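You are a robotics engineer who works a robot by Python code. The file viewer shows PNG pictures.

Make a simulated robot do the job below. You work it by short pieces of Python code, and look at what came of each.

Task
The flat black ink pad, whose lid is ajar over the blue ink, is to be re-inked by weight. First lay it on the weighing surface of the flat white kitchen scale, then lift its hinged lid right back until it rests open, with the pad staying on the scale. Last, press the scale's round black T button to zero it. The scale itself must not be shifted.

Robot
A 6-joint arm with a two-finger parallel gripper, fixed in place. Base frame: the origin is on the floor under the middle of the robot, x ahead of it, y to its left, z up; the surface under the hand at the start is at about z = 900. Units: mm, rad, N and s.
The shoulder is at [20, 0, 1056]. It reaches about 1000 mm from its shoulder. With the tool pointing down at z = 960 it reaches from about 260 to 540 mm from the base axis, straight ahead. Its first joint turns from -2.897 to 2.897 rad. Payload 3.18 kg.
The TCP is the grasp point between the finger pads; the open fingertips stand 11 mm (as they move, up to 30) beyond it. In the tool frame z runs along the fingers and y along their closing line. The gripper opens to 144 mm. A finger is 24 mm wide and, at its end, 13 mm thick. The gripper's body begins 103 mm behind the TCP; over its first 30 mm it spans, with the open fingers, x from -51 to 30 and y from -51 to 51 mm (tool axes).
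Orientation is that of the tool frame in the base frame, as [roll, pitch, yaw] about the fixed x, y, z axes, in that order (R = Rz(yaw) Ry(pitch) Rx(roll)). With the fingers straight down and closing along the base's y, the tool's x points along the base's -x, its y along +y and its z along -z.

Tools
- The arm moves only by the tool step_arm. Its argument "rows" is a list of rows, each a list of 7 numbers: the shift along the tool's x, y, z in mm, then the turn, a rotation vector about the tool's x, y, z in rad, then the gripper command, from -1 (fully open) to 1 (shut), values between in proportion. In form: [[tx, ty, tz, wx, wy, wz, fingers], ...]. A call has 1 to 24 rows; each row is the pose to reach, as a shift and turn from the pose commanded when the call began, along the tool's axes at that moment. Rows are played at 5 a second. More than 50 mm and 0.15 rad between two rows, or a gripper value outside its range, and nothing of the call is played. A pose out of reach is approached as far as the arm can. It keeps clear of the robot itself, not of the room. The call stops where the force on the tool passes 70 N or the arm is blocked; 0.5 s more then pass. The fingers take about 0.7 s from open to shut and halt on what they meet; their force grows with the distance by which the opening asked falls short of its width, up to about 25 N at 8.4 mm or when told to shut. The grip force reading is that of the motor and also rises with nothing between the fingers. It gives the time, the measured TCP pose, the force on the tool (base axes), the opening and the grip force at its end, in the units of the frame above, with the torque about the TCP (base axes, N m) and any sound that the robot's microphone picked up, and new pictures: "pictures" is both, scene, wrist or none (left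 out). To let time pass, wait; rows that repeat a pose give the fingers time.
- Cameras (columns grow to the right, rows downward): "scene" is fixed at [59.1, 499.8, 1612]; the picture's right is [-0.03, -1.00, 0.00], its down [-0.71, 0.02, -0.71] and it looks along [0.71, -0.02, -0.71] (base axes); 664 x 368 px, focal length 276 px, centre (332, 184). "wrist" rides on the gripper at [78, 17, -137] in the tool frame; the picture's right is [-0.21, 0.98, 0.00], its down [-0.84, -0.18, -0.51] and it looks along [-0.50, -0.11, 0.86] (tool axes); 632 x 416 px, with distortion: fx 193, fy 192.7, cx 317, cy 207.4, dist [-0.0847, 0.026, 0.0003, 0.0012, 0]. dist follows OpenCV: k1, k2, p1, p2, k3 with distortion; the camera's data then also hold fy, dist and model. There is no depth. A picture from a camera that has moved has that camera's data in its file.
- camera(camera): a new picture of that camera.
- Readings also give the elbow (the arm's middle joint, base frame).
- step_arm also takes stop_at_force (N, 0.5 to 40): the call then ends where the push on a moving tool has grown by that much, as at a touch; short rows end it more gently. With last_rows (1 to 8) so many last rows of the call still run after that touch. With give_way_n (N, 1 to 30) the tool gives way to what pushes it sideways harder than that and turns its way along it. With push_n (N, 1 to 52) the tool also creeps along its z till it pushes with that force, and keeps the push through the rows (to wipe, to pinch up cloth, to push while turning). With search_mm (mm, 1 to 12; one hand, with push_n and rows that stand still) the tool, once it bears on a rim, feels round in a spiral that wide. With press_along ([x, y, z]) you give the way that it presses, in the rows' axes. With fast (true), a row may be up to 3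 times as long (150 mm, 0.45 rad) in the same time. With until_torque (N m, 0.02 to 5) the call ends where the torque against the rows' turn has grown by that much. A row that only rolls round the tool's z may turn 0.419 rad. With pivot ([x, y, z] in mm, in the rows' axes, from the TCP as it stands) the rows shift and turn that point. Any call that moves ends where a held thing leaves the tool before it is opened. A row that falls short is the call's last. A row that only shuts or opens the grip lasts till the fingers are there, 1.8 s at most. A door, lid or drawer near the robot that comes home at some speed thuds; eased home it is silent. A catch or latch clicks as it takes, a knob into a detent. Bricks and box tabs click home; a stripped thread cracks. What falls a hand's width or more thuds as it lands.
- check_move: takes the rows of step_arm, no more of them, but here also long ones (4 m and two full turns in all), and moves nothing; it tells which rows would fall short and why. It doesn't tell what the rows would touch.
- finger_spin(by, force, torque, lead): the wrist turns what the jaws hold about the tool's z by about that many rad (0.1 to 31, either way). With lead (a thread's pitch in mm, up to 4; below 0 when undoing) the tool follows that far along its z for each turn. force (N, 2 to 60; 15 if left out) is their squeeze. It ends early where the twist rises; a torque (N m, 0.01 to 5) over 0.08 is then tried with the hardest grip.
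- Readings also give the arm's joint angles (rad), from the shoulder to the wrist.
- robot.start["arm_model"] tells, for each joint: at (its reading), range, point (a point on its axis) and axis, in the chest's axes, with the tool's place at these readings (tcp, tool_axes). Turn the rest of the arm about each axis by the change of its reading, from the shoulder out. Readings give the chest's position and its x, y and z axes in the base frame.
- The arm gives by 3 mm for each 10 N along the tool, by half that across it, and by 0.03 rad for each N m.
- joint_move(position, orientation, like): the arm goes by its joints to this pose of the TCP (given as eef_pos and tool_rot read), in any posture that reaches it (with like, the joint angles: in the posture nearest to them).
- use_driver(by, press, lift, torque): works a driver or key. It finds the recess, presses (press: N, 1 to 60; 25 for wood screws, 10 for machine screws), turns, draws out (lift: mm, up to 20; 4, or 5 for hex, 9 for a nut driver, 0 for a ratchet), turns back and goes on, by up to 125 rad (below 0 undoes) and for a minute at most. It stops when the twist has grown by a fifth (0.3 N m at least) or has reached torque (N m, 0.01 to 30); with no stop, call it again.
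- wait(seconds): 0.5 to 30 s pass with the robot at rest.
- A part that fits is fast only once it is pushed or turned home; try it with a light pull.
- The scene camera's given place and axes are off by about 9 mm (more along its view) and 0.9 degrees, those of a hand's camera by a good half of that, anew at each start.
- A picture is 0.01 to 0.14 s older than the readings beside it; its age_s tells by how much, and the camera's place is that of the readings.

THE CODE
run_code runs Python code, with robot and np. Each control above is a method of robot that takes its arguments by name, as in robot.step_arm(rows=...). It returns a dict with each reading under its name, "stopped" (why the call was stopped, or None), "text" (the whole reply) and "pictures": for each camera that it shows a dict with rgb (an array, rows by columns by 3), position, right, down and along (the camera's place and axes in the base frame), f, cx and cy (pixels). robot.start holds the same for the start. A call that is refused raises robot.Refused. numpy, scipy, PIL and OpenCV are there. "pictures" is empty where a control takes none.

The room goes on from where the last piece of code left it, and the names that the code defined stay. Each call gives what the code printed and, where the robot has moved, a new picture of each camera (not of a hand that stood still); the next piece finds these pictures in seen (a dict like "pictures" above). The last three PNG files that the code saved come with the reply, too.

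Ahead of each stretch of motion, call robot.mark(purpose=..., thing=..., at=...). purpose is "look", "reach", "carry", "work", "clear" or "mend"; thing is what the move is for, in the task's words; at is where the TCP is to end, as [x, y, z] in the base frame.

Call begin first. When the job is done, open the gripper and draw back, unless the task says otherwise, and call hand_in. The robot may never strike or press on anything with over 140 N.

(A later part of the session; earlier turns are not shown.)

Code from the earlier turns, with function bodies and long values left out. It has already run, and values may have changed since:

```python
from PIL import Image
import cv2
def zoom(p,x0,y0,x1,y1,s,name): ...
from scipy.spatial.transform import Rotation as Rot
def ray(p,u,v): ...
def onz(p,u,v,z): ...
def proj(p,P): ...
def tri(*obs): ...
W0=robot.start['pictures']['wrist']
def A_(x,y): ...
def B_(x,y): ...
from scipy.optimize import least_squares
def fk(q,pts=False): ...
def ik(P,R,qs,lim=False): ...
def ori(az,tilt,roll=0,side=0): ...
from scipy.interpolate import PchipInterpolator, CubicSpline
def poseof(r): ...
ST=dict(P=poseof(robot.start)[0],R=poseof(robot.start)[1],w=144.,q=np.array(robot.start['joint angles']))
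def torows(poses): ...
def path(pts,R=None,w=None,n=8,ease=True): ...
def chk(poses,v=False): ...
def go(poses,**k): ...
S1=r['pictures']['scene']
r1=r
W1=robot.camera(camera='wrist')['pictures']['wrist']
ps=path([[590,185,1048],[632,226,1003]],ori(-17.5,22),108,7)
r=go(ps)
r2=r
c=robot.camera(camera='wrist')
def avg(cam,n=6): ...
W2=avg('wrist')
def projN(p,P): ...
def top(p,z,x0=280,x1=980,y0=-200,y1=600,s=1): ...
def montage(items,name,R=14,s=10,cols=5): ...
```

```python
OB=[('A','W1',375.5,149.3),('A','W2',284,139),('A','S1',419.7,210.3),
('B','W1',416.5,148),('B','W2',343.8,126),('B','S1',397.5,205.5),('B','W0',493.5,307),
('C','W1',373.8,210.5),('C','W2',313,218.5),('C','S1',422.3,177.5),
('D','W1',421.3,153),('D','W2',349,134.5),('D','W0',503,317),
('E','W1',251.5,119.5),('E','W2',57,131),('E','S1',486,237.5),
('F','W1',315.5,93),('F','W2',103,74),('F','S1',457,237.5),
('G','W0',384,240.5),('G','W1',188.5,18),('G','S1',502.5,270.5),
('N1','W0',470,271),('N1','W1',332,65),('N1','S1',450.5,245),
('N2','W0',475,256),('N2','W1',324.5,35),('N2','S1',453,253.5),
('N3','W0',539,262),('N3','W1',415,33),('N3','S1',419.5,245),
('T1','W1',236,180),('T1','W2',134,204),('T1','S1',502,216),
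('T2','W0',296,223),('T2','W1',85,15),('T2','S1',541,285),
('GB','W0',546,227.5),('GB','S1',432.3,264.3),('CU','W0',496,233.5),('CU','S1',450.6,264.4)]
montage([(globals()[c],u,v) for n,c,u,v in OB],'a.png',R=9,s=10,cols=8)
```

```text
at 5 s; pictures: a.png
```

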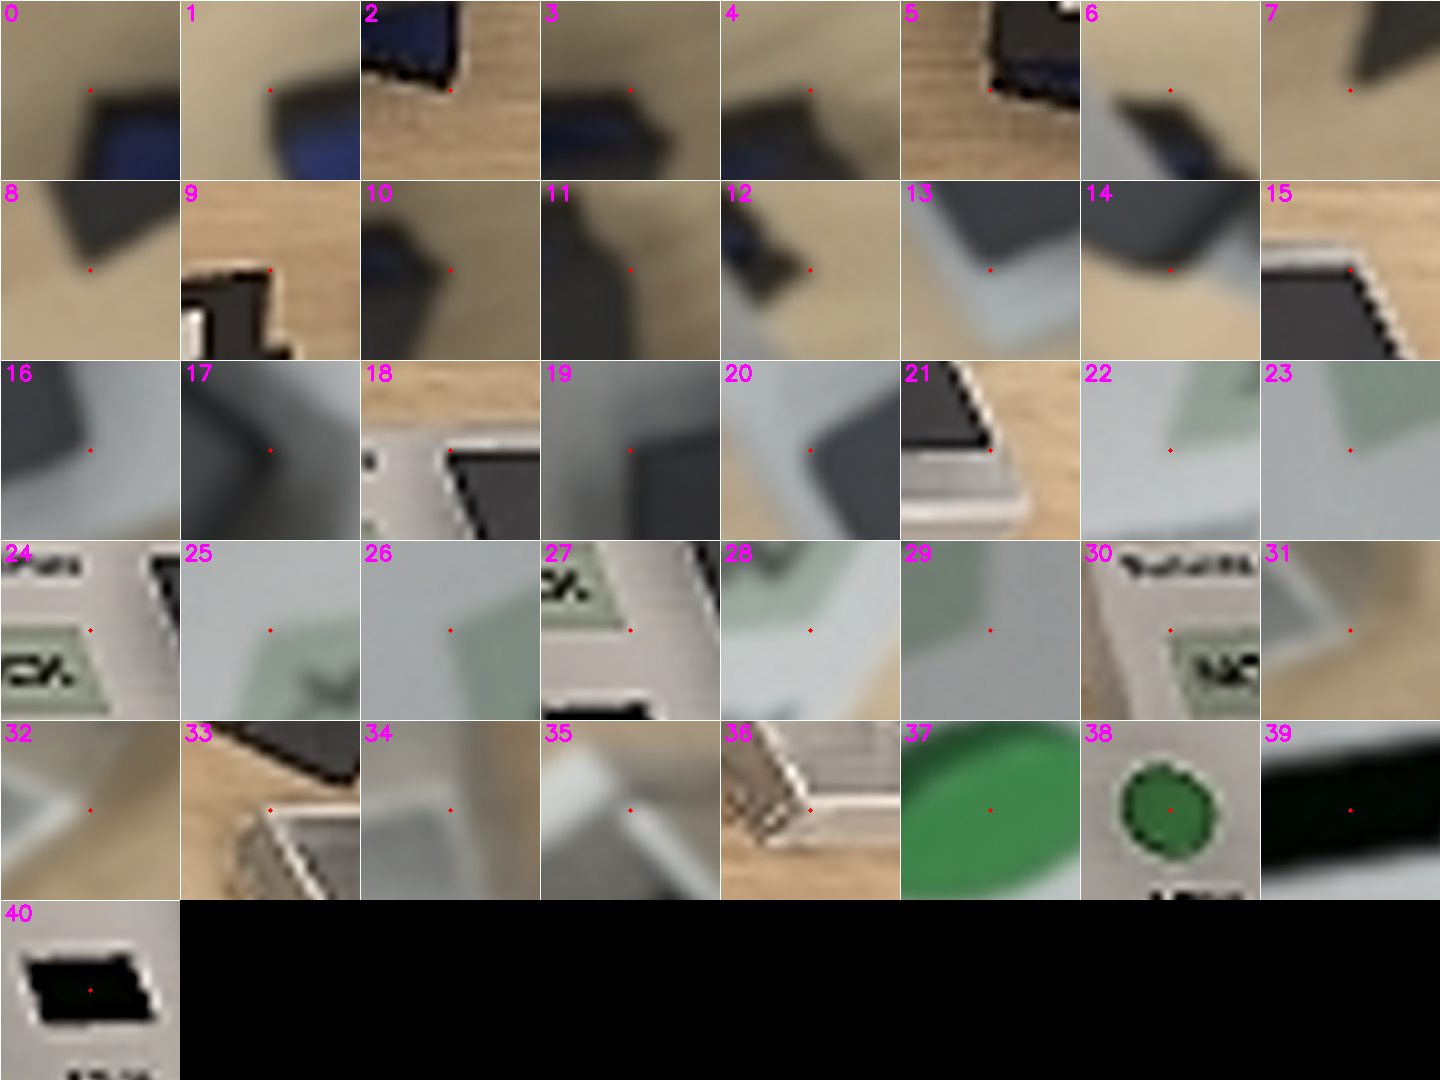

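```python
adj={0:(0,.3),3:(.2,.2),6:(1,1),10:(-.4,0),11:(-.4,-.8),13:(-.5,0),14:(0,.7),15:(.3,-.3),16:(0,-.3),17:(.5,-.3),19:(0,-.6),20:(-.5,-.4),21:(.3,0),23:(.5,.4),24:(-1.2,-.4),25:(-.8,-.7),26:(-.2,-.5),27:(-.4,0),28:(.2,-.5),29:(-.8,-.5),30:(-.4,0),31:(-.7,-.4),32:(-1,-.3),34:(0,-1.8),35:(-1,-1),36:(-.4,-1),37:(0,.7),38:(0,0),39:(0,-.3)}
OB=[(n,c,u+adj.get(i,(0,0))[0],v+adj.get(i,(0,0))[1]) for i,(n,c,u,v) in enumerate(OB)]
def corr(p,e):
    C=np.array([p['right'],p['down'],p['along']]).T;C2=C@Rot.from_rotvec(e[3:]).as_matrix()
    q=dict(p);q['position']=np.array(p['position'])+C@e[:3];q['right'],q['down'],q['along']=C2.T;return q
Ps,Rs=poseof(robot.start)
WT=dict(W0);WT['position']=Rs.T@(W0['position']-Ps)
for k in('right','down','along'):WT[k]=Rs.T@W0[k]
print(WT['position'],WT['along'])
FO=[(143.4,1,1,400,166.8),(143.4,-1,1,399.7,191.5),(143.4,1,-1,235.6,198.3),(143.4,-1,-1,245.4,218.8),(109.7,1,1,375.3,166.3),(109.7,-1,1,376.8,189.3),(109.7,1,-1,256.5,189.7),(109.7,-1,-1,264.7,210)]
def BA(OB,FO,onplane=('A','B'),extra=None):
    names=sorted({o[0] for o in OB});ws=sorted({f[0] for f in FO})
    X0=[tri(*[(globals()[c],u,v) for n,c,u,v in OB if n==m])[0] for m in names]
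    x0=np.r_[np.zeros(12),900,12,0,[20]*len(ws),np.ravel(X0)];k=15+len(ws)
    def f(x):
        X=dict(zip(names,x[k:].reshape(-1,3)));cams={c:corr(globals()[c],x[:6] if c[0]=='W' else x[6:12]) for c in {o[1] for o in OB}}
        res=[(proj(cams[c],X[n])-(u,v))/.5 for n,c,u,v in OB];wt=corr(WT,x[:6])
        res+=[(proj(wt,[sx*x[13],sy*(w/2+x[14]),x[15+ws.index(w)]])-(u,v))/.5 for w,sx,sy,u,v in FO]
        res+=[x[:3]/3.5,x[3:6]/.007,x[6:9]/7,x[9:12]/.012,[(x[12]-900)/4,(x[13]-12)/1,x[14]/1,(x[15+ws.index(143.4)]-11)/1.5],[(X[n][2]-x[12])/.7 for n in onplane]]
        if extra: res+=[extra(x,X)]
        return np.concatenate(res)
    s=least_squares(f,x0,loss='soft_l1',x_scale='jac');x=s.x;sd=np.sqrt(np.diag(np.linalg.inv(s.jac.T@s.jac)))
    print('rms',np.sqrt(np.mean(s.fun**2)),'ew',x[:6],'es',x[6:12],'zt',x[12],sd[12],'fing',x[13:15],dict(zip(ws,x[15:k].round(1))))
    print('big',[(o[:2],s.fun[2*i:2*i+2].round(1)) for i,o in enumerate(OB+FO) if np.abs(s.fun[2*i:2*i+2]).max()>2])
    return x[:6],x[6:12],x[12],dict(zip(names,x[k:].reshape(-1,3)))
ew,es,zt,X=BA(OB,FO)
for n in X: print(n,X[n].round(1))
```

```text
[  78.561   16.355 -135.412] [-0.498 -0.106  0.861]
rms 0.689041133731701 ew [ 0.025  5.419 -5.256 -0.002  0.004 -0.003] es [ 2.494  1.363 14.874 -0.015  0.002  0.001] zt 904.8301715007469 2.391938794913684 fing [11.662  1.445] {109.7: np.float64(22.7), 143.4: np.float64(10.9)}
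big [(('B', 'W1'), array([-3.8, -1.3]))]
A [620.2 198.2 905.1]
B [641.8 265.  904.6]
C [728.1 172.8 946.7]
CU [412.4 177.7 938.3]
D [642.6 267.  920.9]
E [491.4  51.3 941.8]
F [490.6 135.8 942.6]
G [391.9  50.  940. ]
GB [412.3 226.7 942.5]
N1 [472.8 161.4 937.7]
N2 [445.1 161.1 936.8]
N3 [472.3 245.5 939.2]
T1 [577.8 -40.4 922. ]
T2 [361.7 -42.4 920.7]
at 5 s; pictures: none, as the robot has not moved
```

```python
def zg(p,x0,y0,x1,y1,s,g=.5):
    M=np.array([[1/s,0,x0],[0,1/s,y0]],float)
    im=cv2.warpAffine(p['rgb'],M,((x1-x0)*s,(y1-y0)*s),flags=cv2.INTER_CUBIC|cv2.WARP_INVERSE_MAP)
    return (255*(im/255.)**g).astype(np.uint8)
def dark(im,hi=110): return np.clip(im.astype(float)*255/hi,0,255).astype(np.uint8)
Image.fromarray(dark(zg(W2,270,115,370,225,10,1),130)).save('a.png')
Image.fromarray(dark(zg(W1,355,140,435,220,10,1),130)).save('b.png')
Image.fromarray(dark(zg(S1,390,170,435,215,20,1),130)).save('c.png')
```

```text
at 5 s; pictures: a.png, b.png, c.png
```

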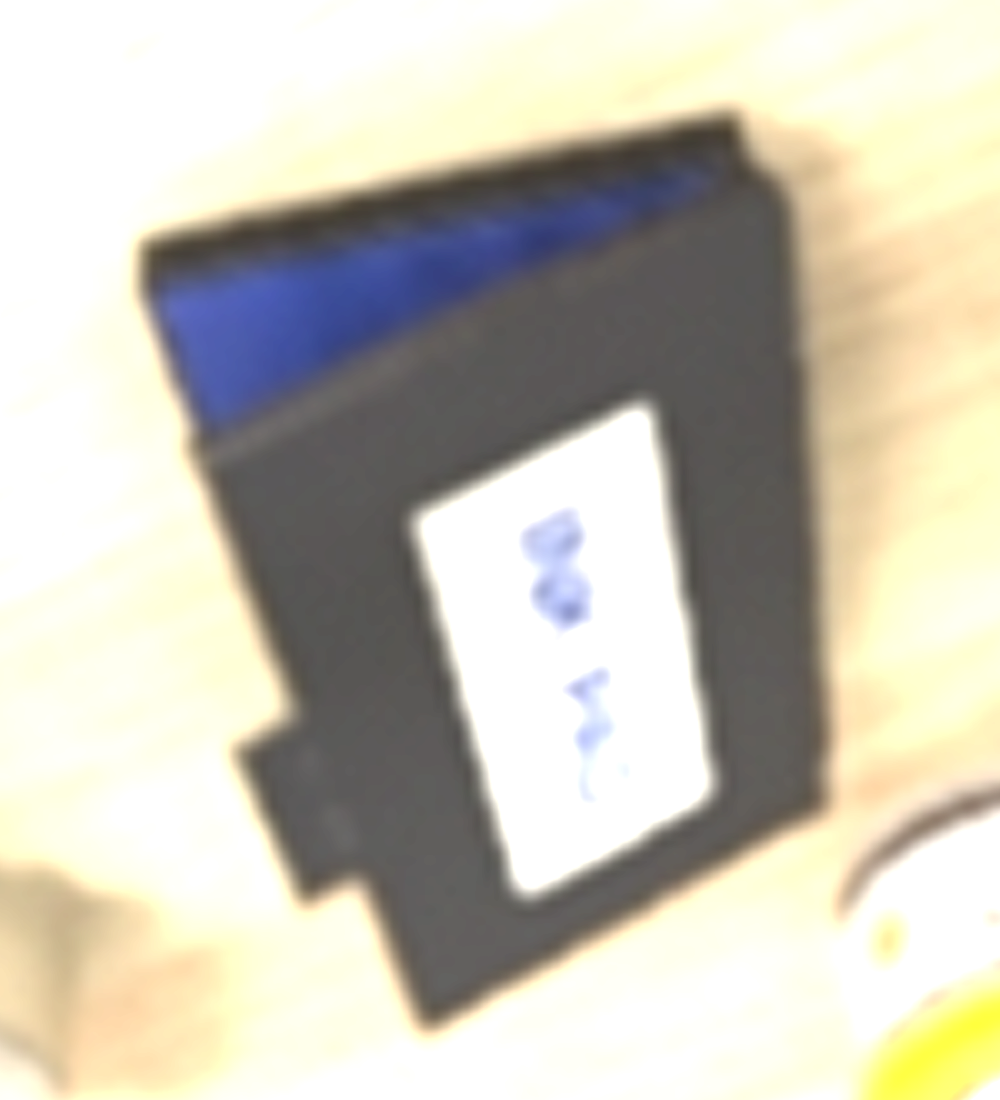

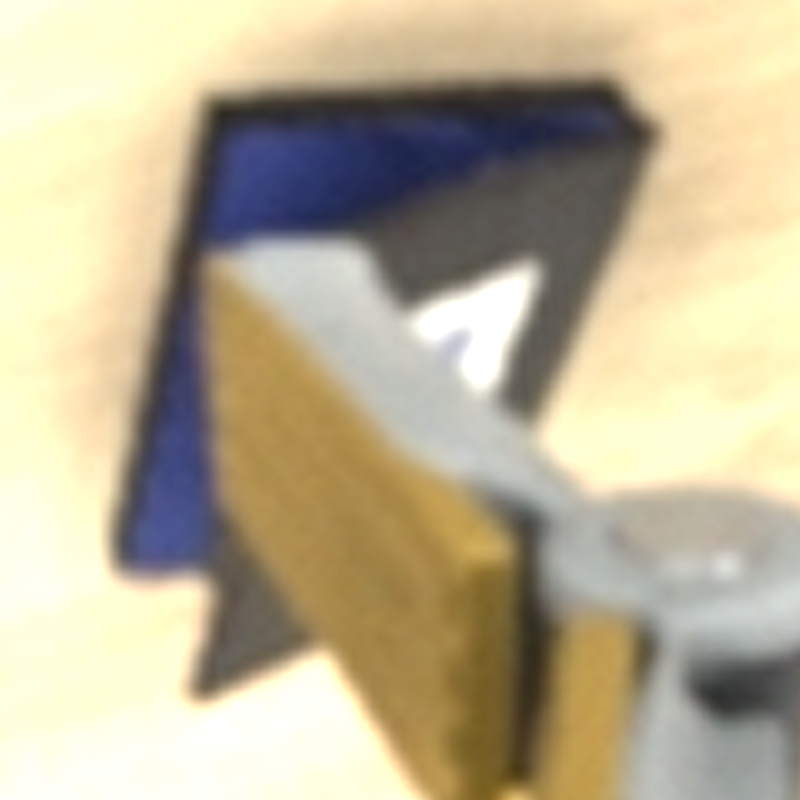

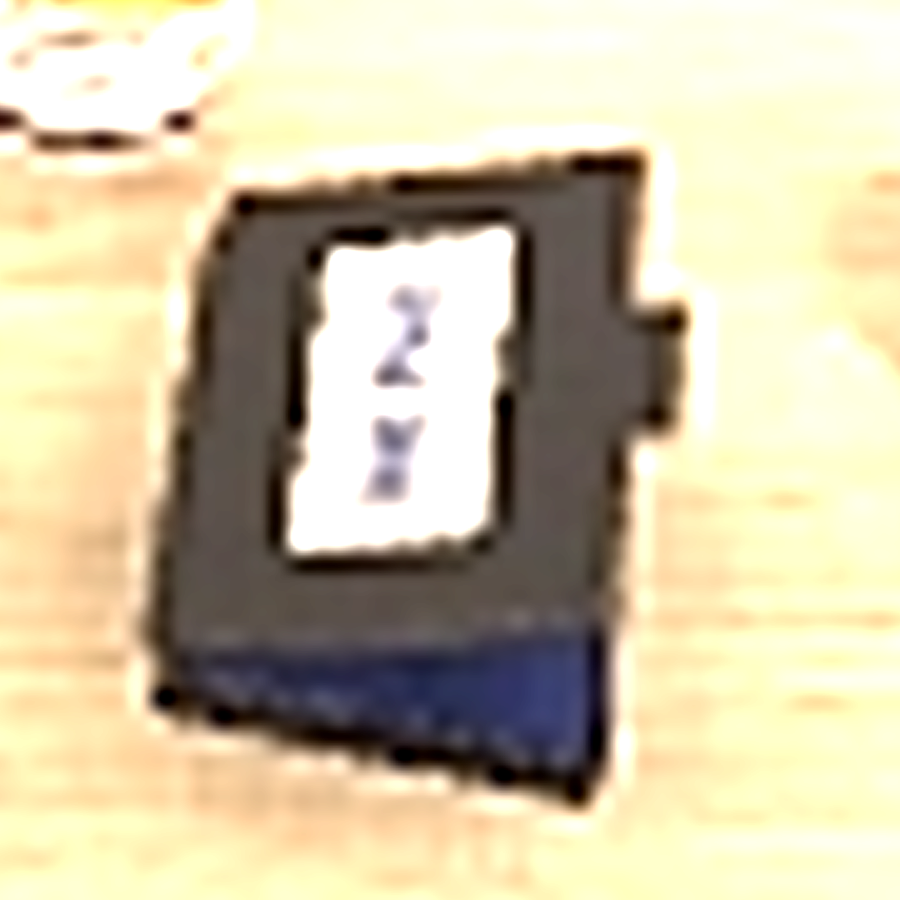

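```python
# pad frame: origin at the base's bottom centre, a along the length, b toward the hinge
def padpt(n,x):
    cx,cy,z,yaw,L,W,H,th,t,hz,tl,tw=x[:12]
    a=np.array([np.cos(yaw),np.sin(yaw),0]);b=np.array([-np.sin(yaw),np.cos(yaw),0]);up=np.array([0,0,1.]);o=np.array([cx,cy,z])
    k,sa,sb,sz=n
    if k=='b': return o+a*sa*L/2+b*sb*W/2+up*H*sz
    h=o+b*W/2+up*hz;e=-b*np.cos(th)+up*np.sin(th);m=b*np.sin(th)+up*np.cos(th)
    if k=='l': return h+a*sa*L/2+e*(W if sb<0 else 0)+m*t*sz
    if k=='t': return h+a*sa*tw/2+e*(W+(tl if sb<0 else 0))+m*t*sz
PO=[(('b',-1,-1,0),'W2',284,138.8),(('b',-1,1,0),'W2',343.9,125.8),(('b',-1,-1,1),'W2',284.1,143.8),(('l',-1,1,1),'W2',348.7,133.7),(('l',-1,-1,0),'W2',289,159),(('l',1,-1,1),'W2',312.8,218.3),(('l',1,1,1),'W2',352.8,195.2),(('t',-1,-1,0),'W2',293.2,189.6),(('t',1,-1,1),'W2',300.6,205.5),(('t',-1,1,0),'W2',300,186),(('t',1,1,1),'W2',306,202.6),
(('b',-1,-1,0),'W1',375.3,149.5),(('b',-1,1,0),'W1',416.5,148.2),(('l',-1,1,1),'W1',421,153),(('b',1,-1,1),'W1',366.3,197.8),(('l',1,-1,1),'W1',373.8,210.4),
(('b',-1,-1,0),'S1',419.7,210.3),(('b',-1,1,0),'S1',397.5,205.4),(('l',1,-1,1),'S1',422.3,177.5),(('l',1,1,1),'S1',401.2,180),(('t',1,-1,1),'S1',424.5,185.2),(('t',-1,-1,0),'S1',423.7,191.5),(('l',-1,-1,0),'S1',420.7,201.2)]
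def fitpad(PO,x0,free):
    cams={c:corr(globals()[c],ew if c[0]=='W' else es) for c in {o[1] for o in PO}}
    def f(y):
        x=np.array(x0,float);x[free]=y;return np.concatenate([proj(cams[c],padpt(n,x))-(u,v) for n,c,u,v in PO])
    s=least_squares(f,np.array(x0,float)[free],x_scale='jac');x=np.array(x0,float);x[free]=s.x;print('res',s.fun.round(1));print(x,np.degrees(x[[3,7]]));return x
PX=fitpad(PO,[683,215,904,-.31,110,70,10,.45,4,12,10,28],list(range(12)))
Sc=corr(S1,es)
for z in (915,922):
  for n,(x,y) in dict(fl=(80,215),fr=(505,65),nr=(845,635),nl=(350,855),T=(180,240)).items(): print(n,onz(Sc,*B_(x,y),z))
print('jar top',tri((Sc,451.5,178.5),(corr(W1,ew),327,219)),'tub top',tri((Sc,395.3,162),(corr(W2,ew),378.5,227)))
print('spray top',tri((Sc,337,131),(corr(W1,ew),632,268)))
```

```text
res [ 0.5  0.3  0.8  0.4  0.1  0.2  0.2 -0.7  0.3  0.7 -0.2  1.   0.2  0.7
 -0.  -0.2 -0.1 -0.2 -0.7  0.1  0.2 -0.4  0.1 -0.2 -0.8 -0.6 -0.5 -0.4
  0.  -0.2  1.  -0.2  0.3 -0.   0.5  0.1  0.2  0.1  0.6  0.  -0.1  0.4
  0.5  0.8  0.1  0.5]
[680.987 215.928 906.444  -0.31  106.525  70.244   9.852   0.43    4.653
  10.759   8.217  26.269] [-17.739  24.66 ]
fl [473.548 506.335 915.   ]
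fr [531.98  348.709 915.   ]
nr [323.103 274.625 915.   ]
nl [265.723 431.081 915.   ]
T [462.848 471.737 915.   ]
fl [469.413 506.24  922.   ]
fr [527.248 350.224 922.   ]
nr [320.505 276.897 922.   ]
nl [263.711 431.755 922.   ]
T [458.823 471.996 922.   ]
jar top (array([713.6,  80.3, 951.6]), [1.8, 1.8]) tub top (array([805.5, 250.7, 950.2]), [0.0, 0.0])
spray top (array([ 775.5,  462.1, 1107. ]), [0.2, 0.2])
at 5 s; pictures: none, as the robot has not moved
```

```python
Rg=ori(72.3,31,180)
for P in ([679,211,932],[672,188,990],[679,211,990],[640,230,1000]):
    for tl in (28,31,35,40): print(P,tl,ik(np.array(P),ori(72.3,tl,180),[-.15,.9,0,1.1,.6,.9,1.7]))
for az in (90,110):
  for P in ([385,360,950],[385,360,1010],[360,420,1020],[345,470,980]):
    for tl in (31,45,60): print(az,P,tl,ik(np.array(P),ori(az,tl,180),[-.5,.5,0,1.8,.9,.7,1.4]))
```

```text
[679, 211, 932] 28 (array([-0.147,  0.819,  0.   ,  1.255,  0.559,  0.919,  1.715]), np.float64(3.4741670325642636e-13), True)
[679, 211, 932] 31 (array([-0.129,  0.813,  0.   ,  1.289,  0.639,  0.898,  1.638]), np.float64(1.3005873160743798e-13), True)
[679, 211, 932] 35 (array([-0.107,  0.809,  0.   ,  1.331,  0.748,  0.881,  1.531]), np.float64(1.3805889309905998e-12), True)
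[679, 211, 932] 40 (array([-0.079,  0.809,  0.   ,  1.377,  0.887,  0.875,  1.394]), np.float64(2.837010730374705e-13), True)
[672, 188, 990] 28 (array([-0.112,  0.735,  0.   ,  1.238,  0.526,  1.022,  1.745]), np.float64(1.2508779306959912e-12), False)
[672, 188, 990] 31 (array([-0.094,  0.727,  0.   ,  1.273,  0.598,  1.   ,  1.679]), np.float64(3.688220674954106e-12), False)
[672, 188, 990] 35 (array([-0.07 ,  0.721,  0.   ,  1.317,  0.698,  0.978,  1.585]), np.float64(2.0686215145218033e-13), False)
[672, 188, 990] 40 (array([-0.042,  0.718,  0.   ,  1.367,  0.824,  0.966,  1.464]), np.float64(2.0995141478103426e-13), False)
[679, 211, 990] 28 (array([-0.147,  0.764,  0.   ,  1.183,  0.515,  1.028,  1.794]), np.float64(4.323213528074668e-13), False)
[679, 211, 990] 31 (array([-0.129,  0.754,  0.   ,  1.222,  0.587,  1.002,  1.727]), np.float64(6.080227462574644e-13), False)
[679, 211, 990] 35 (array([-0.107,  0.745,  0.   ,  1.271,  0.687,  0.974,  1.633]), np.float64(2.012519138122643e-12), False)
[679, 211, 990] 40 (array([-0.079,  0.74 ,  0.   ,  1.325,  0.817,  0.955,  1.509]), np.float64(2.488069810897511e-13), True)
[640, 230, 1000] 28 (array([-0.188,  0.657,  0.   ,  1.352,  0.53 ,  0.955,  1.796]), np.float64(2.0502981782022933e-13), True)
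[640, 230, 1000] 31 (array([-0.17 ,  0.649,  0.   ,  1.39 ,  0.607,  0.93 ,  1.722]), np.float64(2.6139702539800623e-13), True)
[640, 230, 1000] 35 (array([-0.146,  0.641,  0.   ,  1.436,  0.714,  0.905,  1.618]), np.float64(2.15424904307918e-13), True)
[640, 230, 1000] 40 (array([-0.117,  0.637,  0.   ,  1.489,  0.853,  0.89 ,  1.481]), np.float64(7.525998435165517e-14), True)
90 [385, 360, 950] 31 (array([-0.549,  0.37 ,  0.   ,  2.06 ,  0.89 ,  0.601,  1.396]), np.float64(1.5239650313130686e-13), True)
90 [385, 360, 950] 45 (array([-0.441,  0.404,  0.   ,  2.172,  1.379,  0.71 ,  0.839]), np.float64(2.524414241451701e-13), True)
90 [385, 360, 950] 60 (array([-0.341,  0.507,  0.   ,  2.25 ,  1.669,  0.961,  0.447]), np.float64(1.734270593278581e-13), False)
90 [385, 360, 1010] 31 (array([-0.549,  0.274,  0.   ,  1.989,  0.733,  0.716,  1.594]), np.float64(2.7906160485436687e-13), True)
90 [385, 360, 1010] 45 (array([-0.441,  0.287,  0.   ,  2.118,  1.195,  0.758,  1.085]), np.float64(1.9994741507620425e-13), True)
90 [385, 360, 1010] 60 (array([-0.341,  0.366,  0.   ,  2.221,  1.55 ,  0.955,  0.654]), np.float64(2.6313617836388974e-13), True)
90 [360, 420, 1020] 31 (array([-0.695,  0.292,  0.   ,  1.927,  0.685,  0.675,  1.775]), np.float64(2.392919877356089e-13), True)
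90 [360, 420, 1020] 45 (array([-0.599,  0.286,  0.   ,  2.08 ,  1.225,  0.669,  1.198]), np.float64(3.4764763093680034e-13), True)
90 [360, 420, 1020] 60 (array([-0.509,  0.347,  0.   ,  2.207,  1.669,  0.863,  0.691]), np.float64(3.590292549306279e-12), True)
90 [345, 470, 980] 31 (array([-0.799,  0.397,  0.   ,  1.9  ,  0.738,  0.564,  1.791]), np.float64(3.416286915956582e-13), True)
90 [345, 470, 980] 45 (array([-0.715,  0.393,  0.   ,  2.061,  1.402,  0.572,  1.087]), np.float64(3.1108932013605507e-13), True)
90 [345, 470, 980] 60 (array([-0.636,  0.46 ,  0.   ,  2.185,  1.869,  0.817,  0.554]), np.float64(3.2048948770936427e-12), True)
110 [385, 360, 950] 31 (array([-0.512,  0.457,  0.   ,  1.907,  0.754,  0.837,  1.199]), np.float64(2.710187597243599e-13), True)
110 [385, 360, 950] 45 (array([-0.404,  0.515,  0.   ,  1.958,  1.047,  0.953,  0.862]), np.float64(8.439031096213853e-14), True)
110 [385, 360, 950] 60 (array([-0.313,  0.622,  0.   ,  1.982,  1.255,  1.145,  0.597]), np.float64(4.2719311688978667e-13), False)
110 [385, 360, 1010] 31 (array([-0.512,  0.371,  0.   ,  1.838,  0.672,  0.955,  1.329]), np.float64(1.2284071773886057e-11), True)
110 [385, 360, 1010] 45 (array([-0.404,  0.415,  0.   ,  1.907,  0.963,  1.035,  1.014]), np.float64(2.2471705924333138e-13), False)
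110 [385, 360, 1010] 60 (array([-0.313,  0.506,  0.   ,  1.956,  1.198,  1.193,  0.742]), np.float64(1.8998173936936226e-13), False)
110 [360, 420, 1020] 31 (array([-0.646,  0.385,  0.   ,  1.782,  0.668,  0.92 ,  1.468]), np.float64(1.7991144609723067e-13), True)
110 [360, 420, 1020] 45 (array([-0.542,  0.411,  0.   ,  1.878,  1.002,  0.968,  1.115]), np.float64(4.051345352571892e-13), False)
110 [360, 420, 1020] 60 (array([-0.453,  0.486,  0.   ,  1.952,  1.283,  1.116,  0.798]), np.float64(2.450300298260361e-13), False)
110 [345, 470, 980] 31 (array([-0.743,  0.48 ,  0.   ,  1.758,  0.712,  0.815,  1.488]), np.float64(2.195003597791954e-13), True)
110 [345, 470, 980] 45 (array([-0.646,  0.503,  0.   ,  1.861,  1.095,  0.864,  1.079]), np.float64(1.420094775150875e-13), True)
110 [345, 470, 980] 60 (array([-0.561,  0.58 ,  0.   ,  1.935,  1.401,  1.033,  0.73 ]), np.float64(1.8679502479854424e-13), False)
at 5 s; pictures: none, as the robot has not moved
```

```python
Rg=ori(72.3,35,180)
ps=path([[648,220,993],[678,207,972]],Rg,134,15)
ok=chk(ps,True);print(robot.check_move(rows=torows(ps))['text'])
rw=np.array(torows(ps));print(np.linalg.norm(np.diff(rw[:,3:6],axis=0),axis=1).max())
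```

```text
[ 633.6  225.4 1002. ] [-0.448  0.614  0.     1.38  -0.304  0.899  0.967] 0.0 True
[ 636.   224.6 1000.6] [-0.43   0.629  0.     1.347 -0.25   0.925  0.992] 0.0 True
[638.8 223.5 998.8] [-0.407  0.647  0.     1.31  -0.185  0.955  1.026] 0.0 True
[642.1 222.3 996.8] [-0.381  0.667  0.     1.271 -0.112  0.986  1.069] 0.0 False
[645.7 220.9 994.5] [-0.351  0.688  0.     1.235 -0.033  1.015  1.12 ] 0.0 False
[649.6 219.4 992. ] [-0.318  0.707  0.     1.204  0.05   1.038  1.179] 0.0 False
[653.5 217.8 989.3] [-0.285  0.725  0.     1.183  0.135  1.053  1.242] 0.0 False
[657.5 216.1 986.7] [-0.251  0.739  0.     1.173  0.221  1.059  1.307] 0.0 False
[661.4 214.5 984. ] [-0.219  0.749  0.     1.175  0.306  1.055  1.37 ] 0.0 False
[665.1 212.9 981.4] [-0.19   0.756  0.     1.188  0.39   1.042  1.428] 0.0 False
[668.6 211.3 978.9] [-0.164  0.76   0.     1.208  0.47   1.023  1.479] 0.0 False
[671.7 209.9 976.7] [-0.141  0.761  0.     1.233  0.545  1.001  1.521] 0.0 False
[674.4 208.7 974.7] [-0.123  0.761  0.     1.259  0.611  0.979  1.554] 0.0 False
[676.5 207.7 973.1] [-0.109  0.76   0.     1.282  0.666  0.96   1.578] 0.0 True
[678. 207. 972.] [-0.1    0.759  0.     1.3    0.707  0.945  1.594] 0.0 True
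would fall short: row 5, 6, 7, 8, 9, 10, 11, 12 (row 5: joint 5 at its end (1 is at the shoulder); short by 5.0 mm and 0.14 rad; another posture of the arm reaches the last pose)
0.15612231078807626
at 5 s; pictures: scene, wrist
```

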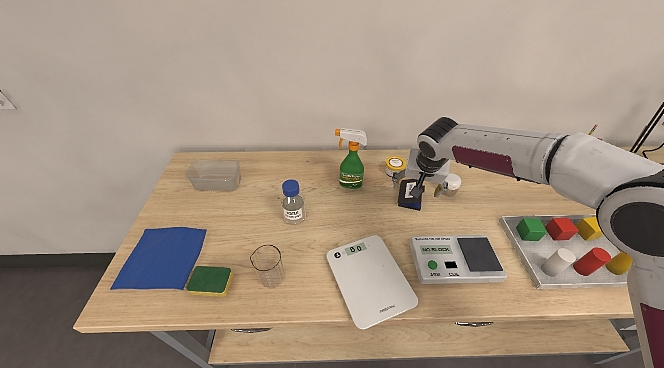

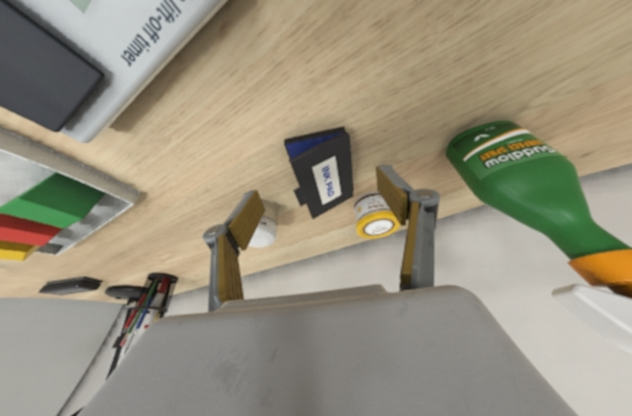

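```python
def tipz(w): return 30-70+np.sqrt(70**2-(w/2-23.8)**2)
def tips(P,R,w):
    return np.array([P+R@np.array([sx*12,sy*(w/2+o),tipz(w)]) for sy in(1,-1) for sx in(1,-1) for o in(0,13)])
def jpath(keys,w=None,n=12):
    w=ST['w'] if w is None else w
    Q=[ik(ST['P'],ST['R'],ST['q'])[0]];Pp=[ST['P']];Rr=[ST['R']]
    for P,R in keys: Q.append(ik(np.array(P,float),R,Q[-1])[0]);Pp.append(np.array(P,float));Rr.append(R)
    d=[np.hypot(np.linalg.norm(Pp[i+1]-Pp[i]),250*Rot.from_matrix(Rr[i+1]@Rr[i].T).magnitude()) for i in range(len(keys))]
    s=np.r_[0,np.cumsum(d)];s/=s[-1];f=PchipInterpolator(s,np.array(Q))
    t=np.arange(1,n+1)/n;t=np.clip(0.4*t+0.6*(t*t*(3-2*t)),0,1)
    out=[(fk(f(a))[0],Rot.from_matrix(fk(f(a))[1]).as_matrix(),ST['w']+(w-ST['w'])*a) for a in t]
    out[-1]=(Pp[-1],Rr[-1],w);return out
def steps(ps):
    rw=np.vstack([np.zeros(7),torows(ps)]);return np.linalg.norm(np.diff(rw[:,:3],axis=0),axis=1).max(),np.linalg.norm(np.diff(rw[:,3:6],axis=0),axis=1).max()
ps=jpath([([678,207,972],Rg)],134,17)
for P,R,w in ps:
    T=tips(P,R,w);print(P.round(0),T[:4].mean(0).round(0),T[:4,2].min().round(0),T[4:].mean(0).round(0),T[4:,2].min().round(0))
print(chk(ps),steps(ps))
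```

```text
[631. 225. 999.] [660. 280. 979.] 975.0 [618. 165. 976.] 972.0
[631. 223. 994.] [662. 277. 976.] 972.0 [614. 165. 970.] 965.0
[630. 221. 989.] [665. 275. 973.] 969.0 [608. 165. 962.] 958.0
[629. 220. 983.] [669. 272. 970.] 966.0 [601. 167. 954.] 950.0
[629. 218. 977.] [673. 268. 967.] 964.0 [595. 170. 946.] 943.0
[629. 217. 972.] [679. 263. 964.] 961.0 [589. 174. 939.] 937.0
[631. 217. 967.] [685. 258. 961.] 960.0 [584. 180. 934.] 932.0
[633. 216. 964.] [692. 253. 960.] 957.0 [580. 187. 930.] 928.0
[636. 216. 962.] [699. 246. 958.] 955.0 [578. 194. 928.] 925.0
[640. 216. 961.] [707. 239. 957.] 953.0 [578. 203. 928.] 924.0
[645. 215. 961.] [715. 232. 957.] 952.0 [580. 211. 931.] 926.0
[651. 215. 962.] [723. 224. 957.] 952.0 [584. 218. 934.] 929.0
[657. 213. 963.] [730. 217. 957.] 951.0 [589. 224. 939.] 933.0
[663. 212. 966.] [737. 209. 958.] 952.0 [595. 229. 945.] 938.0
[669. 210. 968.] [742. 203. 959.] 952.0 [601. 233. 950.] 944.0
[674. 208. 970.] [747. 197. 959.] 952.0 [606. 236. 956.] 949.0
[678. 207. 972.] [751. 193. 960.] 953.0 [611. 238. 960.] 953.0
True (np.float64(6.746041891276365), np.float64(0.13816986901221612))
at 5 s; pictures: none, as the robot has not moved
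```

```python
Rm=ps[8][1]
ps=jpath([([640,217,980],Rm),([678,207,972],Rg)],134,17)
for P,R,w in ps[::2]:
    T=tips(P,R,w);print(P.round(0),T[:4].mean(0).round(0),T[:4,2].min().round(0),T[4:].mean(0).round(0),T[4:,2].min().round(0))
print(steps(ps));assert chk(ps)
robot.mark(purpose='reach',thing='ink pad',at=[679,211,932])
r3=go(ps)
W3=avg('wrist',4);S3=avg('scene',3)
Image.fromarray(zg(W3,200,110,440,290,5,.7)).save('a.png')
```

```text
[ 632.  224. 1002.] [661. 279. 982.] 977.0 [619. 165. 979.] 974.0
[632. 221. 997.] [668. 274. 982.] 978.0 [610. 165. 970.] 966.0
[634. 218. 993.] [679. 267. 982.] 979.0 [599. 170. 961.] 958.0
[636. 217. 987.] [691. 258. 981.] 979.0 [589. 180. 953.] 951.0
[640. 217. 980.] [703. 247. 976.] 973.0 [582. 196. 946.] 943.0
[646. 216. 974.] [716. 233. 970.] 965.0 [581. 211. 944.] 939.0
[657. 214. 971.] [729. 218. 965.] 959.0 [588. 225. 948.] 942.0
[668. 211. 971.] [742. 204. 962.] 955.0 [600. 234. 954.] 947.0
[678. 207. 972.] [751. 193. 960.] 953.0 [611. 238. 960.] 953.0
(np.float64(6.223231606764365), np.float64(0.13662175034373697))
[638.  217.1 983.8] [-0.293  0.67   0.     1.304  0.135  0.964  1.263] 0.0 False
[640.  217.  979.9] [-0.265  0.682  0.     1.301  0.215  0.966  1.312] 0.0 False
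[642.7 216.7 976.2] [-0.238  0.694  0.     1.301  0.295  0.966  1.36 ] 0.0 False
[646.4 216.3 973.6] [-0.212  0.706  0.     1.301  0.373  0.965  1.406] 0.0 False
[651.1 215.5 972. ] [-0.187  0.718  0.     1.3    0.447  0.964  1.449] 0.0 False
[656.6 214.3 971.2] [-0.164  0.728  0.     1.3    0.516  0.961  1.488] 0.0 False
Traceback (most recent call last):
  File "code17", line 6, in <module>
    print(steps(ps));assert chk(ps)
                            ~~~^^^^
AssertionError
at 5 s; pictures: none, as the robot has not moved
```

```python
ps=jpath([([638,217,974],Rm),([678,207,972],Rg)],134,17)
print(steps(ps),min(tips(*p)[:4,2].min() for p in ps));assert chk(ps)
robot.mark(purpose='reach',thing='ink pad',at=[679,211,932])
r3=go(ps)
W3=avg('wrist',4);S3=avg('scene',3)
Image.fromarray(zg(W3,200,110,440,290,5,.7)).save('a.png')
```

```text
(np.float64(6.040389101697684), np.float64(0.13697602378243254)) 952.7646149685909
t: 9.0
eef_pos: [675.0, 208.2, 971.5]
tool_rot: [3.138, -0.607, 1.266]
force: [-0.8, -1.2, 0.5]
moment: [0.03, 0.0, 0.0]
grip_width: 133.8
finger_force: 0.1
joint angles: [-0.103, 0.757, 0.0, 1.307, 0.705, 0.937, 1.592]
 stopped: None cmd [678. 207. 972.]
at 9 s; pictures: scene, wrist, a.png
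```

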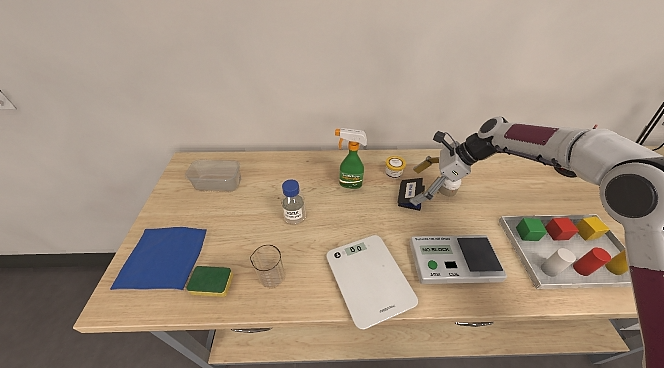

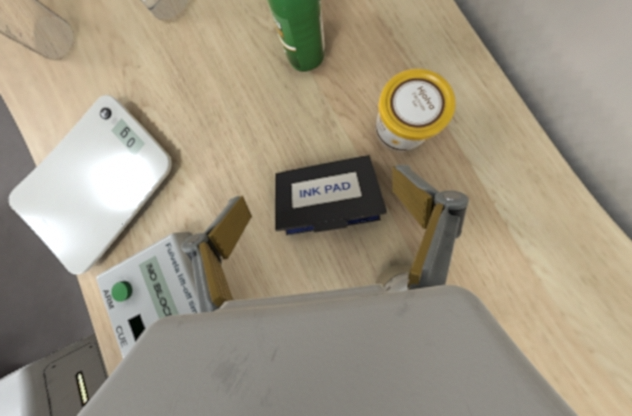

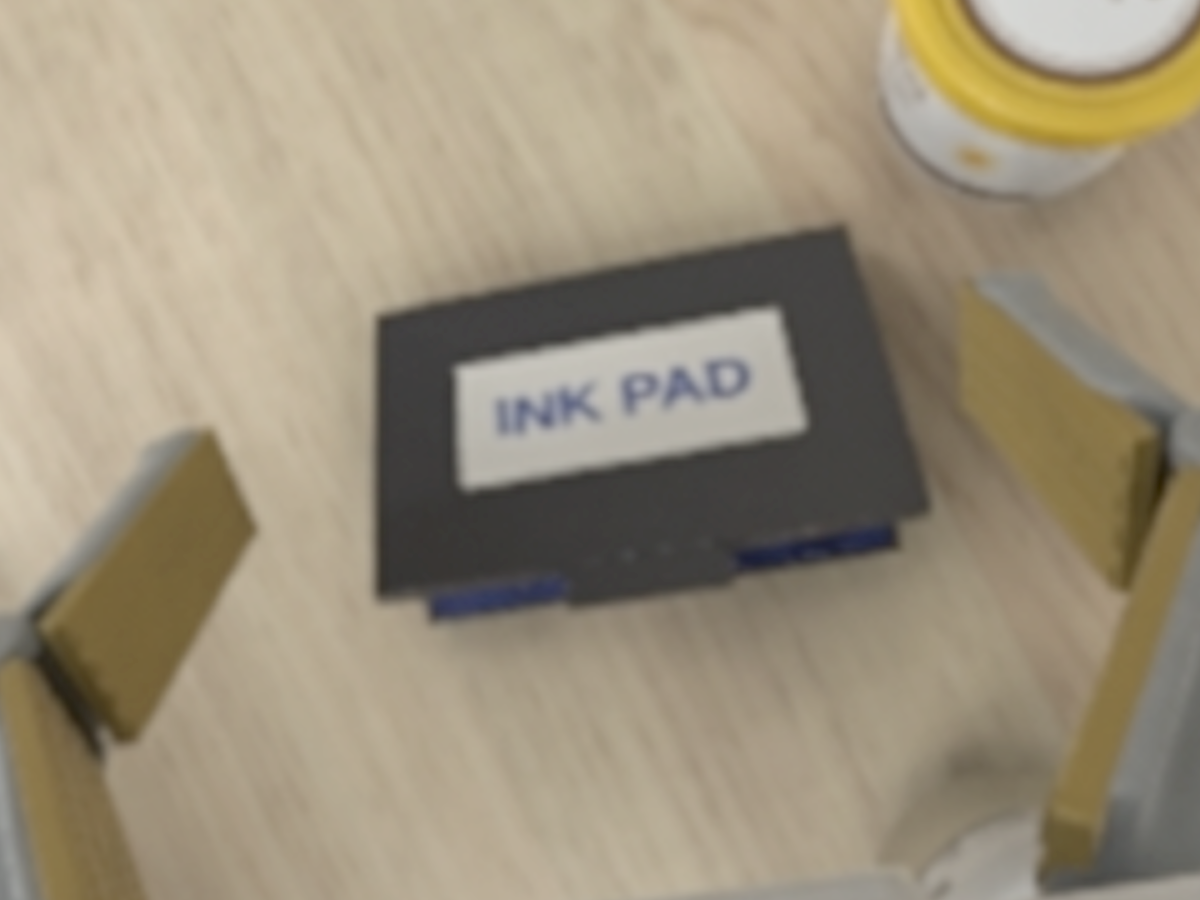

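```python
OB3=[('D','W3',275.5,173.3),('C','W3',386.2,212.5),('D2','W3',369.3,154.8),('D2','W2',352.8,195.2),
('L1','W3',290.6,183.2),('L1','W2',335.1,155.1),('L1','S1',404.4,197.8),('L1','W1',409,166),
('L2','W3',356,171),('L2','W2',341.5,194),('L2','S1',406.3,182.3),
('L3','W3',361.8,195.6),('L3','W2',321.9,204.9),('L3','S1',415.7,181.3),
('L4','W3',292.6,208.6),('L4','W2',311.2,166.4),('L4','S1',414.4,197.1),
('TB','W3',105.5,113),('TB','S1',337,254.6),('GB','W3',120,291),('N3','W3',155,256),
('d1','W3',121,119),('d1','S1',343.9,248),('d2','W3',144,144),('d2','S1',363.2,241.8),('d3','W3',135,153),('d3','S1',366.7,248.5),('d4','W3',111,131),('d4','S1',347.2,255.5)]
montage([(globals()[c],u,v) for n,c,u,v in OB3],'a.png',R=9,s=10,cols=8)
Image.fromarray(zg(W3,0,80,190,290,5,1.3)).save('b.png')
def toolpose(W):
    C=np.array([W['right'],W['down'],W['along']]).T;Ct=np.array([WT['right'],WT['down'],WT['along']]).T;R=C@Ct.T;return W['position']-R@WT['position'],R
print(toolpose(W3)[0],toolpose(W2)[0],toolpose(W1)[0])
```

```text
[676.273 205.628 971.242] [ 633.152  225.398 1002.806] [ 529.931  114.531 1069.281]
at 9 s; pictures: a.png, b.png
```

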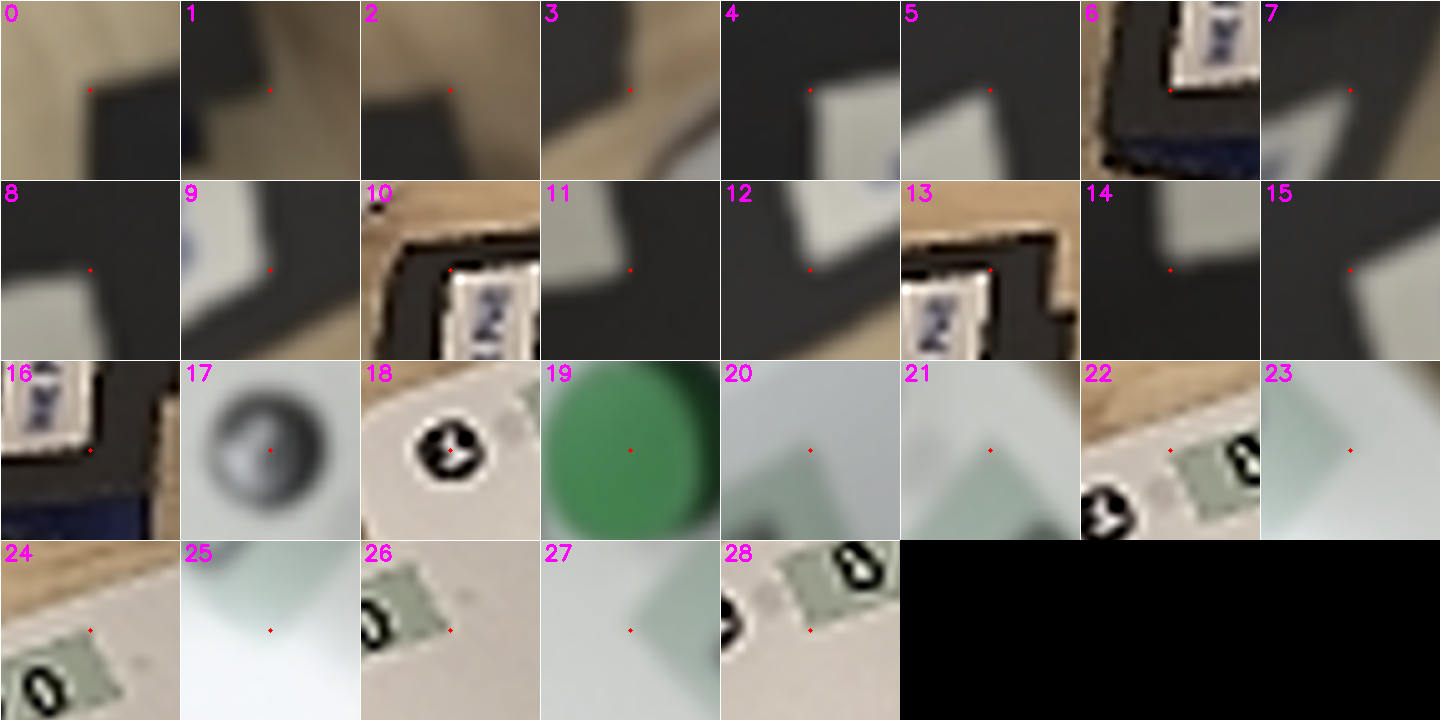

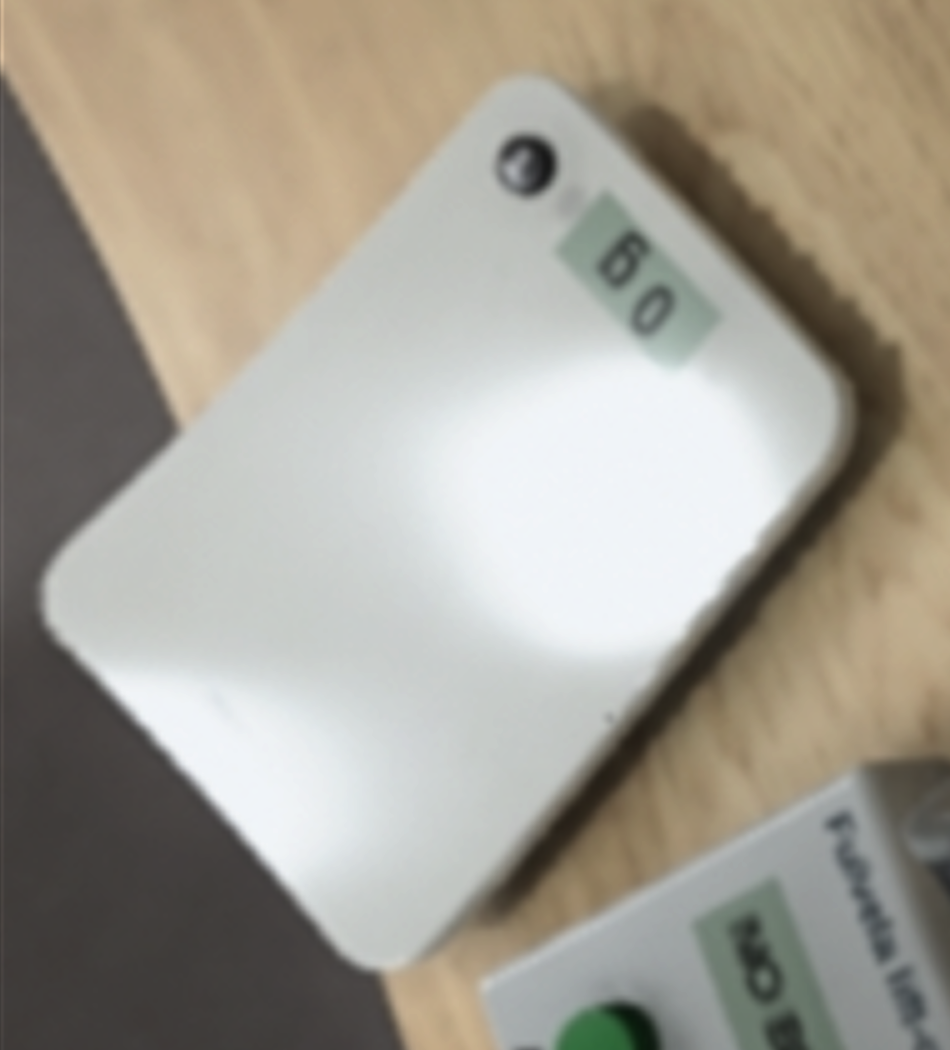

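```python
for rr,W in ((robot.start,W0),(r1,r1['pictures']['wrist']),(r1,W1),(r2,W2),(r3,W3)):
    P,R=poseof(rr);print(R.T@(W['position']-P),R.T@W['along'],'fk',fk(np.array(rr['joint angles']))[0]-P)
WT['position']=np.array([78,16.7,-137.])
adj={1:(.3,.2),2:(0,.2),11:(0,.2),14:(-.4,-.3),17:(-.4,0),19:(-.7,.2),20:(.3,-.7),21:(0,-.5),25:(0,.8),26:(0,-.3),27:(-.2,-.5),28:(0,.2)}
OB3=[(n,c,u+adj.get(i,(0,0))[0],v+adj.get(i,(0,0))[1]) for i,(n,c,u,v) in enumerate(OB3)]
FO+=[(133.8,1,1,392.3,166),(133.8,-1,1,392.4,190.8),(133.8,1,-1,242.3,195.6),(133.8,-1,-1,251.6,215.6)]
ew,es,zt,X=BA(OB+OB3,FO)
for n in X: print(n,X[n].round(1))
PO3=[(('l',-1,1,1),'W3',275.5,173.3),(('l',1,1,1),'W3',369.3,155),(('l',1,-1,0),'W3',386.3,213),(('l',-1,-1,0),'W3',275.5,230.3),(('b',-1,-1,0),'W3',286.2,235),(('b',1,-1,0),'W3',380,219.7),(('t',-1,-1,0),'W3',313.5,231.5),(('t',1,-1,0),'W3',347.3,226.4)]
PX=fitpad(PO+PO3,PX,list(range(12)))
print(toolpose(W3)[0],toolpose(W2)[0],toolpose(W1)[0],toolpose(W0)[0])
```

```text
[  78.561   16.355 -135.412] [-0.498 -0.106  0.861] fk [-0.372  0.391 -1.998]
[  75.639   16.023 -136.5  ] [-0.498 -0.104  0.861] fk [ 1.115  0.49  -1.31 ]
[  75.639   16.023 -136.5  ] [-0.498 -0.104  0.861] fk [ 1.115  0.49  -1.31 ]
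[  76.      15.162 -136.415] [-0.497 -0.107  0.861] fk [ 1.269 -0.14  -0.006]
[  76.54    18.422 -136.465] [-0.497 -0.107  0.861] fk [ 2.128 -0.497 -0.804]
rms 0.7201148904450042 ew [ 0.755  4.66  -3.57  -0.003 -0.002 -0.004] es [-3.137 -0.29  18.861 -0.017  0.01   0.003] zt 901.3651930487893 1.4560725834503756 fing [11.565  0.844] {109.7: np.float64(21.2), 133.8: np.float64(13.9), 143.4: np.float64(9.7)}
big [(('B', 'W1'), array([-3.8, -1.6])), (('D', 'W1'), array([-2.1, -0.2])), (('C', 'W3'), array([-0.1, -3. ])), (('d3', 'S1'), array([-2.3, -0.8]))]
A [621.6 196.6 901.7]
B [643.6 263.8 901.1]
C [728.2 170.3 944.9]
CU [413.3 177.2 935.1]
D [644.9 265.9 916.9]
D2 [749.5 232.5 913.4]
E [491.2  50.9 941.1]
F [490.8 135.1 941.2]
G [392.1  49.3 938. ]
GB [413.6 226.8 939. ]
L1 [656.8 243.5 926.2]
L2 [725.7 221.7 923.5]
L3 [716.  194.2 937.7]
L4 [648.  215.9 937.1]
N1 [473.8 160.7 934.6]
N2 [446.1 160.5 933.8]
N3 [473.8 245.3 935.5]
T1 [577.3 -41.4 921.3]
T2 [361.4 -43.1 919.4]
TB [460.7 472.1 919.5]
d1 [480.3 451.1 919. ]
d2 [499.4 395.5 919.1]
d3 [480.2 390.9 918.2]
d4 [457.5 444.5 918.1]
res [ 0.7  0.5  1.5  0.7  0.3 -0.1 -0.2 -1.3  0.5  0.8 -0.5  1.  -0.1  1.
  0.3 -1.   0.4  0.4 -0.8 -0.4  0.2  0.4 -0.2 -0.2 -0.6 -0.4 -1.2 -0.9
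 -0.7  0.4 -0.3  0.2  0.2 -0.1  0.  -0.   0.3 -0.2  0.4 -0.3 -0.2 -0.1
  0.3  0.9  0.   0.4 -0.6  0.2 -0.2  0.1  0.1 -0.5 -0.3  0.5  0.9 -0.7
 -0.8 -0.3  0.8  0.4 -0.8  0.4]
[684.83  213.911 902.656  -0.315 109.893  71.551   9.05    0.433   2.961
  10.429   7.755  31.047] [-18.075  24.802]
[676.365 207.035 970.259] [ 633.119  225.049 1001.123] [ 529.866  114.194 1067.596] [319.731  -9.734 955.504]
at 9 s; pictures: none, as the robot has not moved
```

```python
P3=fitpad(PO3,PX,[0,1,3])
a=np.array([np.cos(P3[3]),np.sin(P3[3]),0]);b=np.array([-a[1],a[0],0])
off=ST['P']-toolpose(W3)[0];print(off)
G=np.r_[P3[:2],928.5]-5*b+np.r_[off[:2]*.5,0]
Rg=ori(np.degrees(P3[3])+90,35,180)
ps=path([[G[0],G[1]-1,955],G],Rg,126,6);assert chk(ps)
robot.mark(purpose='reach',thing='ink pad',at=list(G))
r4=go(ps,stop_at_force=6)
W4=avg('wrist',3)
Image.fromarray(zg(W4,200,110,440,290,5,.7)).save('a.png')
```

```text
res [-0.3 -0.1  0.1  0.2  0.2 -0.3 -0.3  0.3  0.9 -0.9 -0.8 -0.1  0.8  0.4
 -0.7  0.4]
[685.034 213.851 902.656  -0.32  109.893  71.551   9.05    0.433   2.961
  10.429   7.755  31.047] [-18.308  24.802]
[ 1.635 -0.035  1.741]
t: 11.3
eef_pos: [683.3, 209.4, 928.6]
tool_rot: [3.137, -0.608, 1.255]
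force: [0.2, -1.1, 0.9]
moment: [-0.01, -0.02, -0.01]
grip_width: 126.3
finger_force: 0.0
joint angles: [-0.108, 0.822, 0.0, 1.319, 0.745, 0.873, 1.539]
 stopped: None cmd [684.281 209.087 928.5  ]
at 11 s; pictures: scene, wrist, a.png
```

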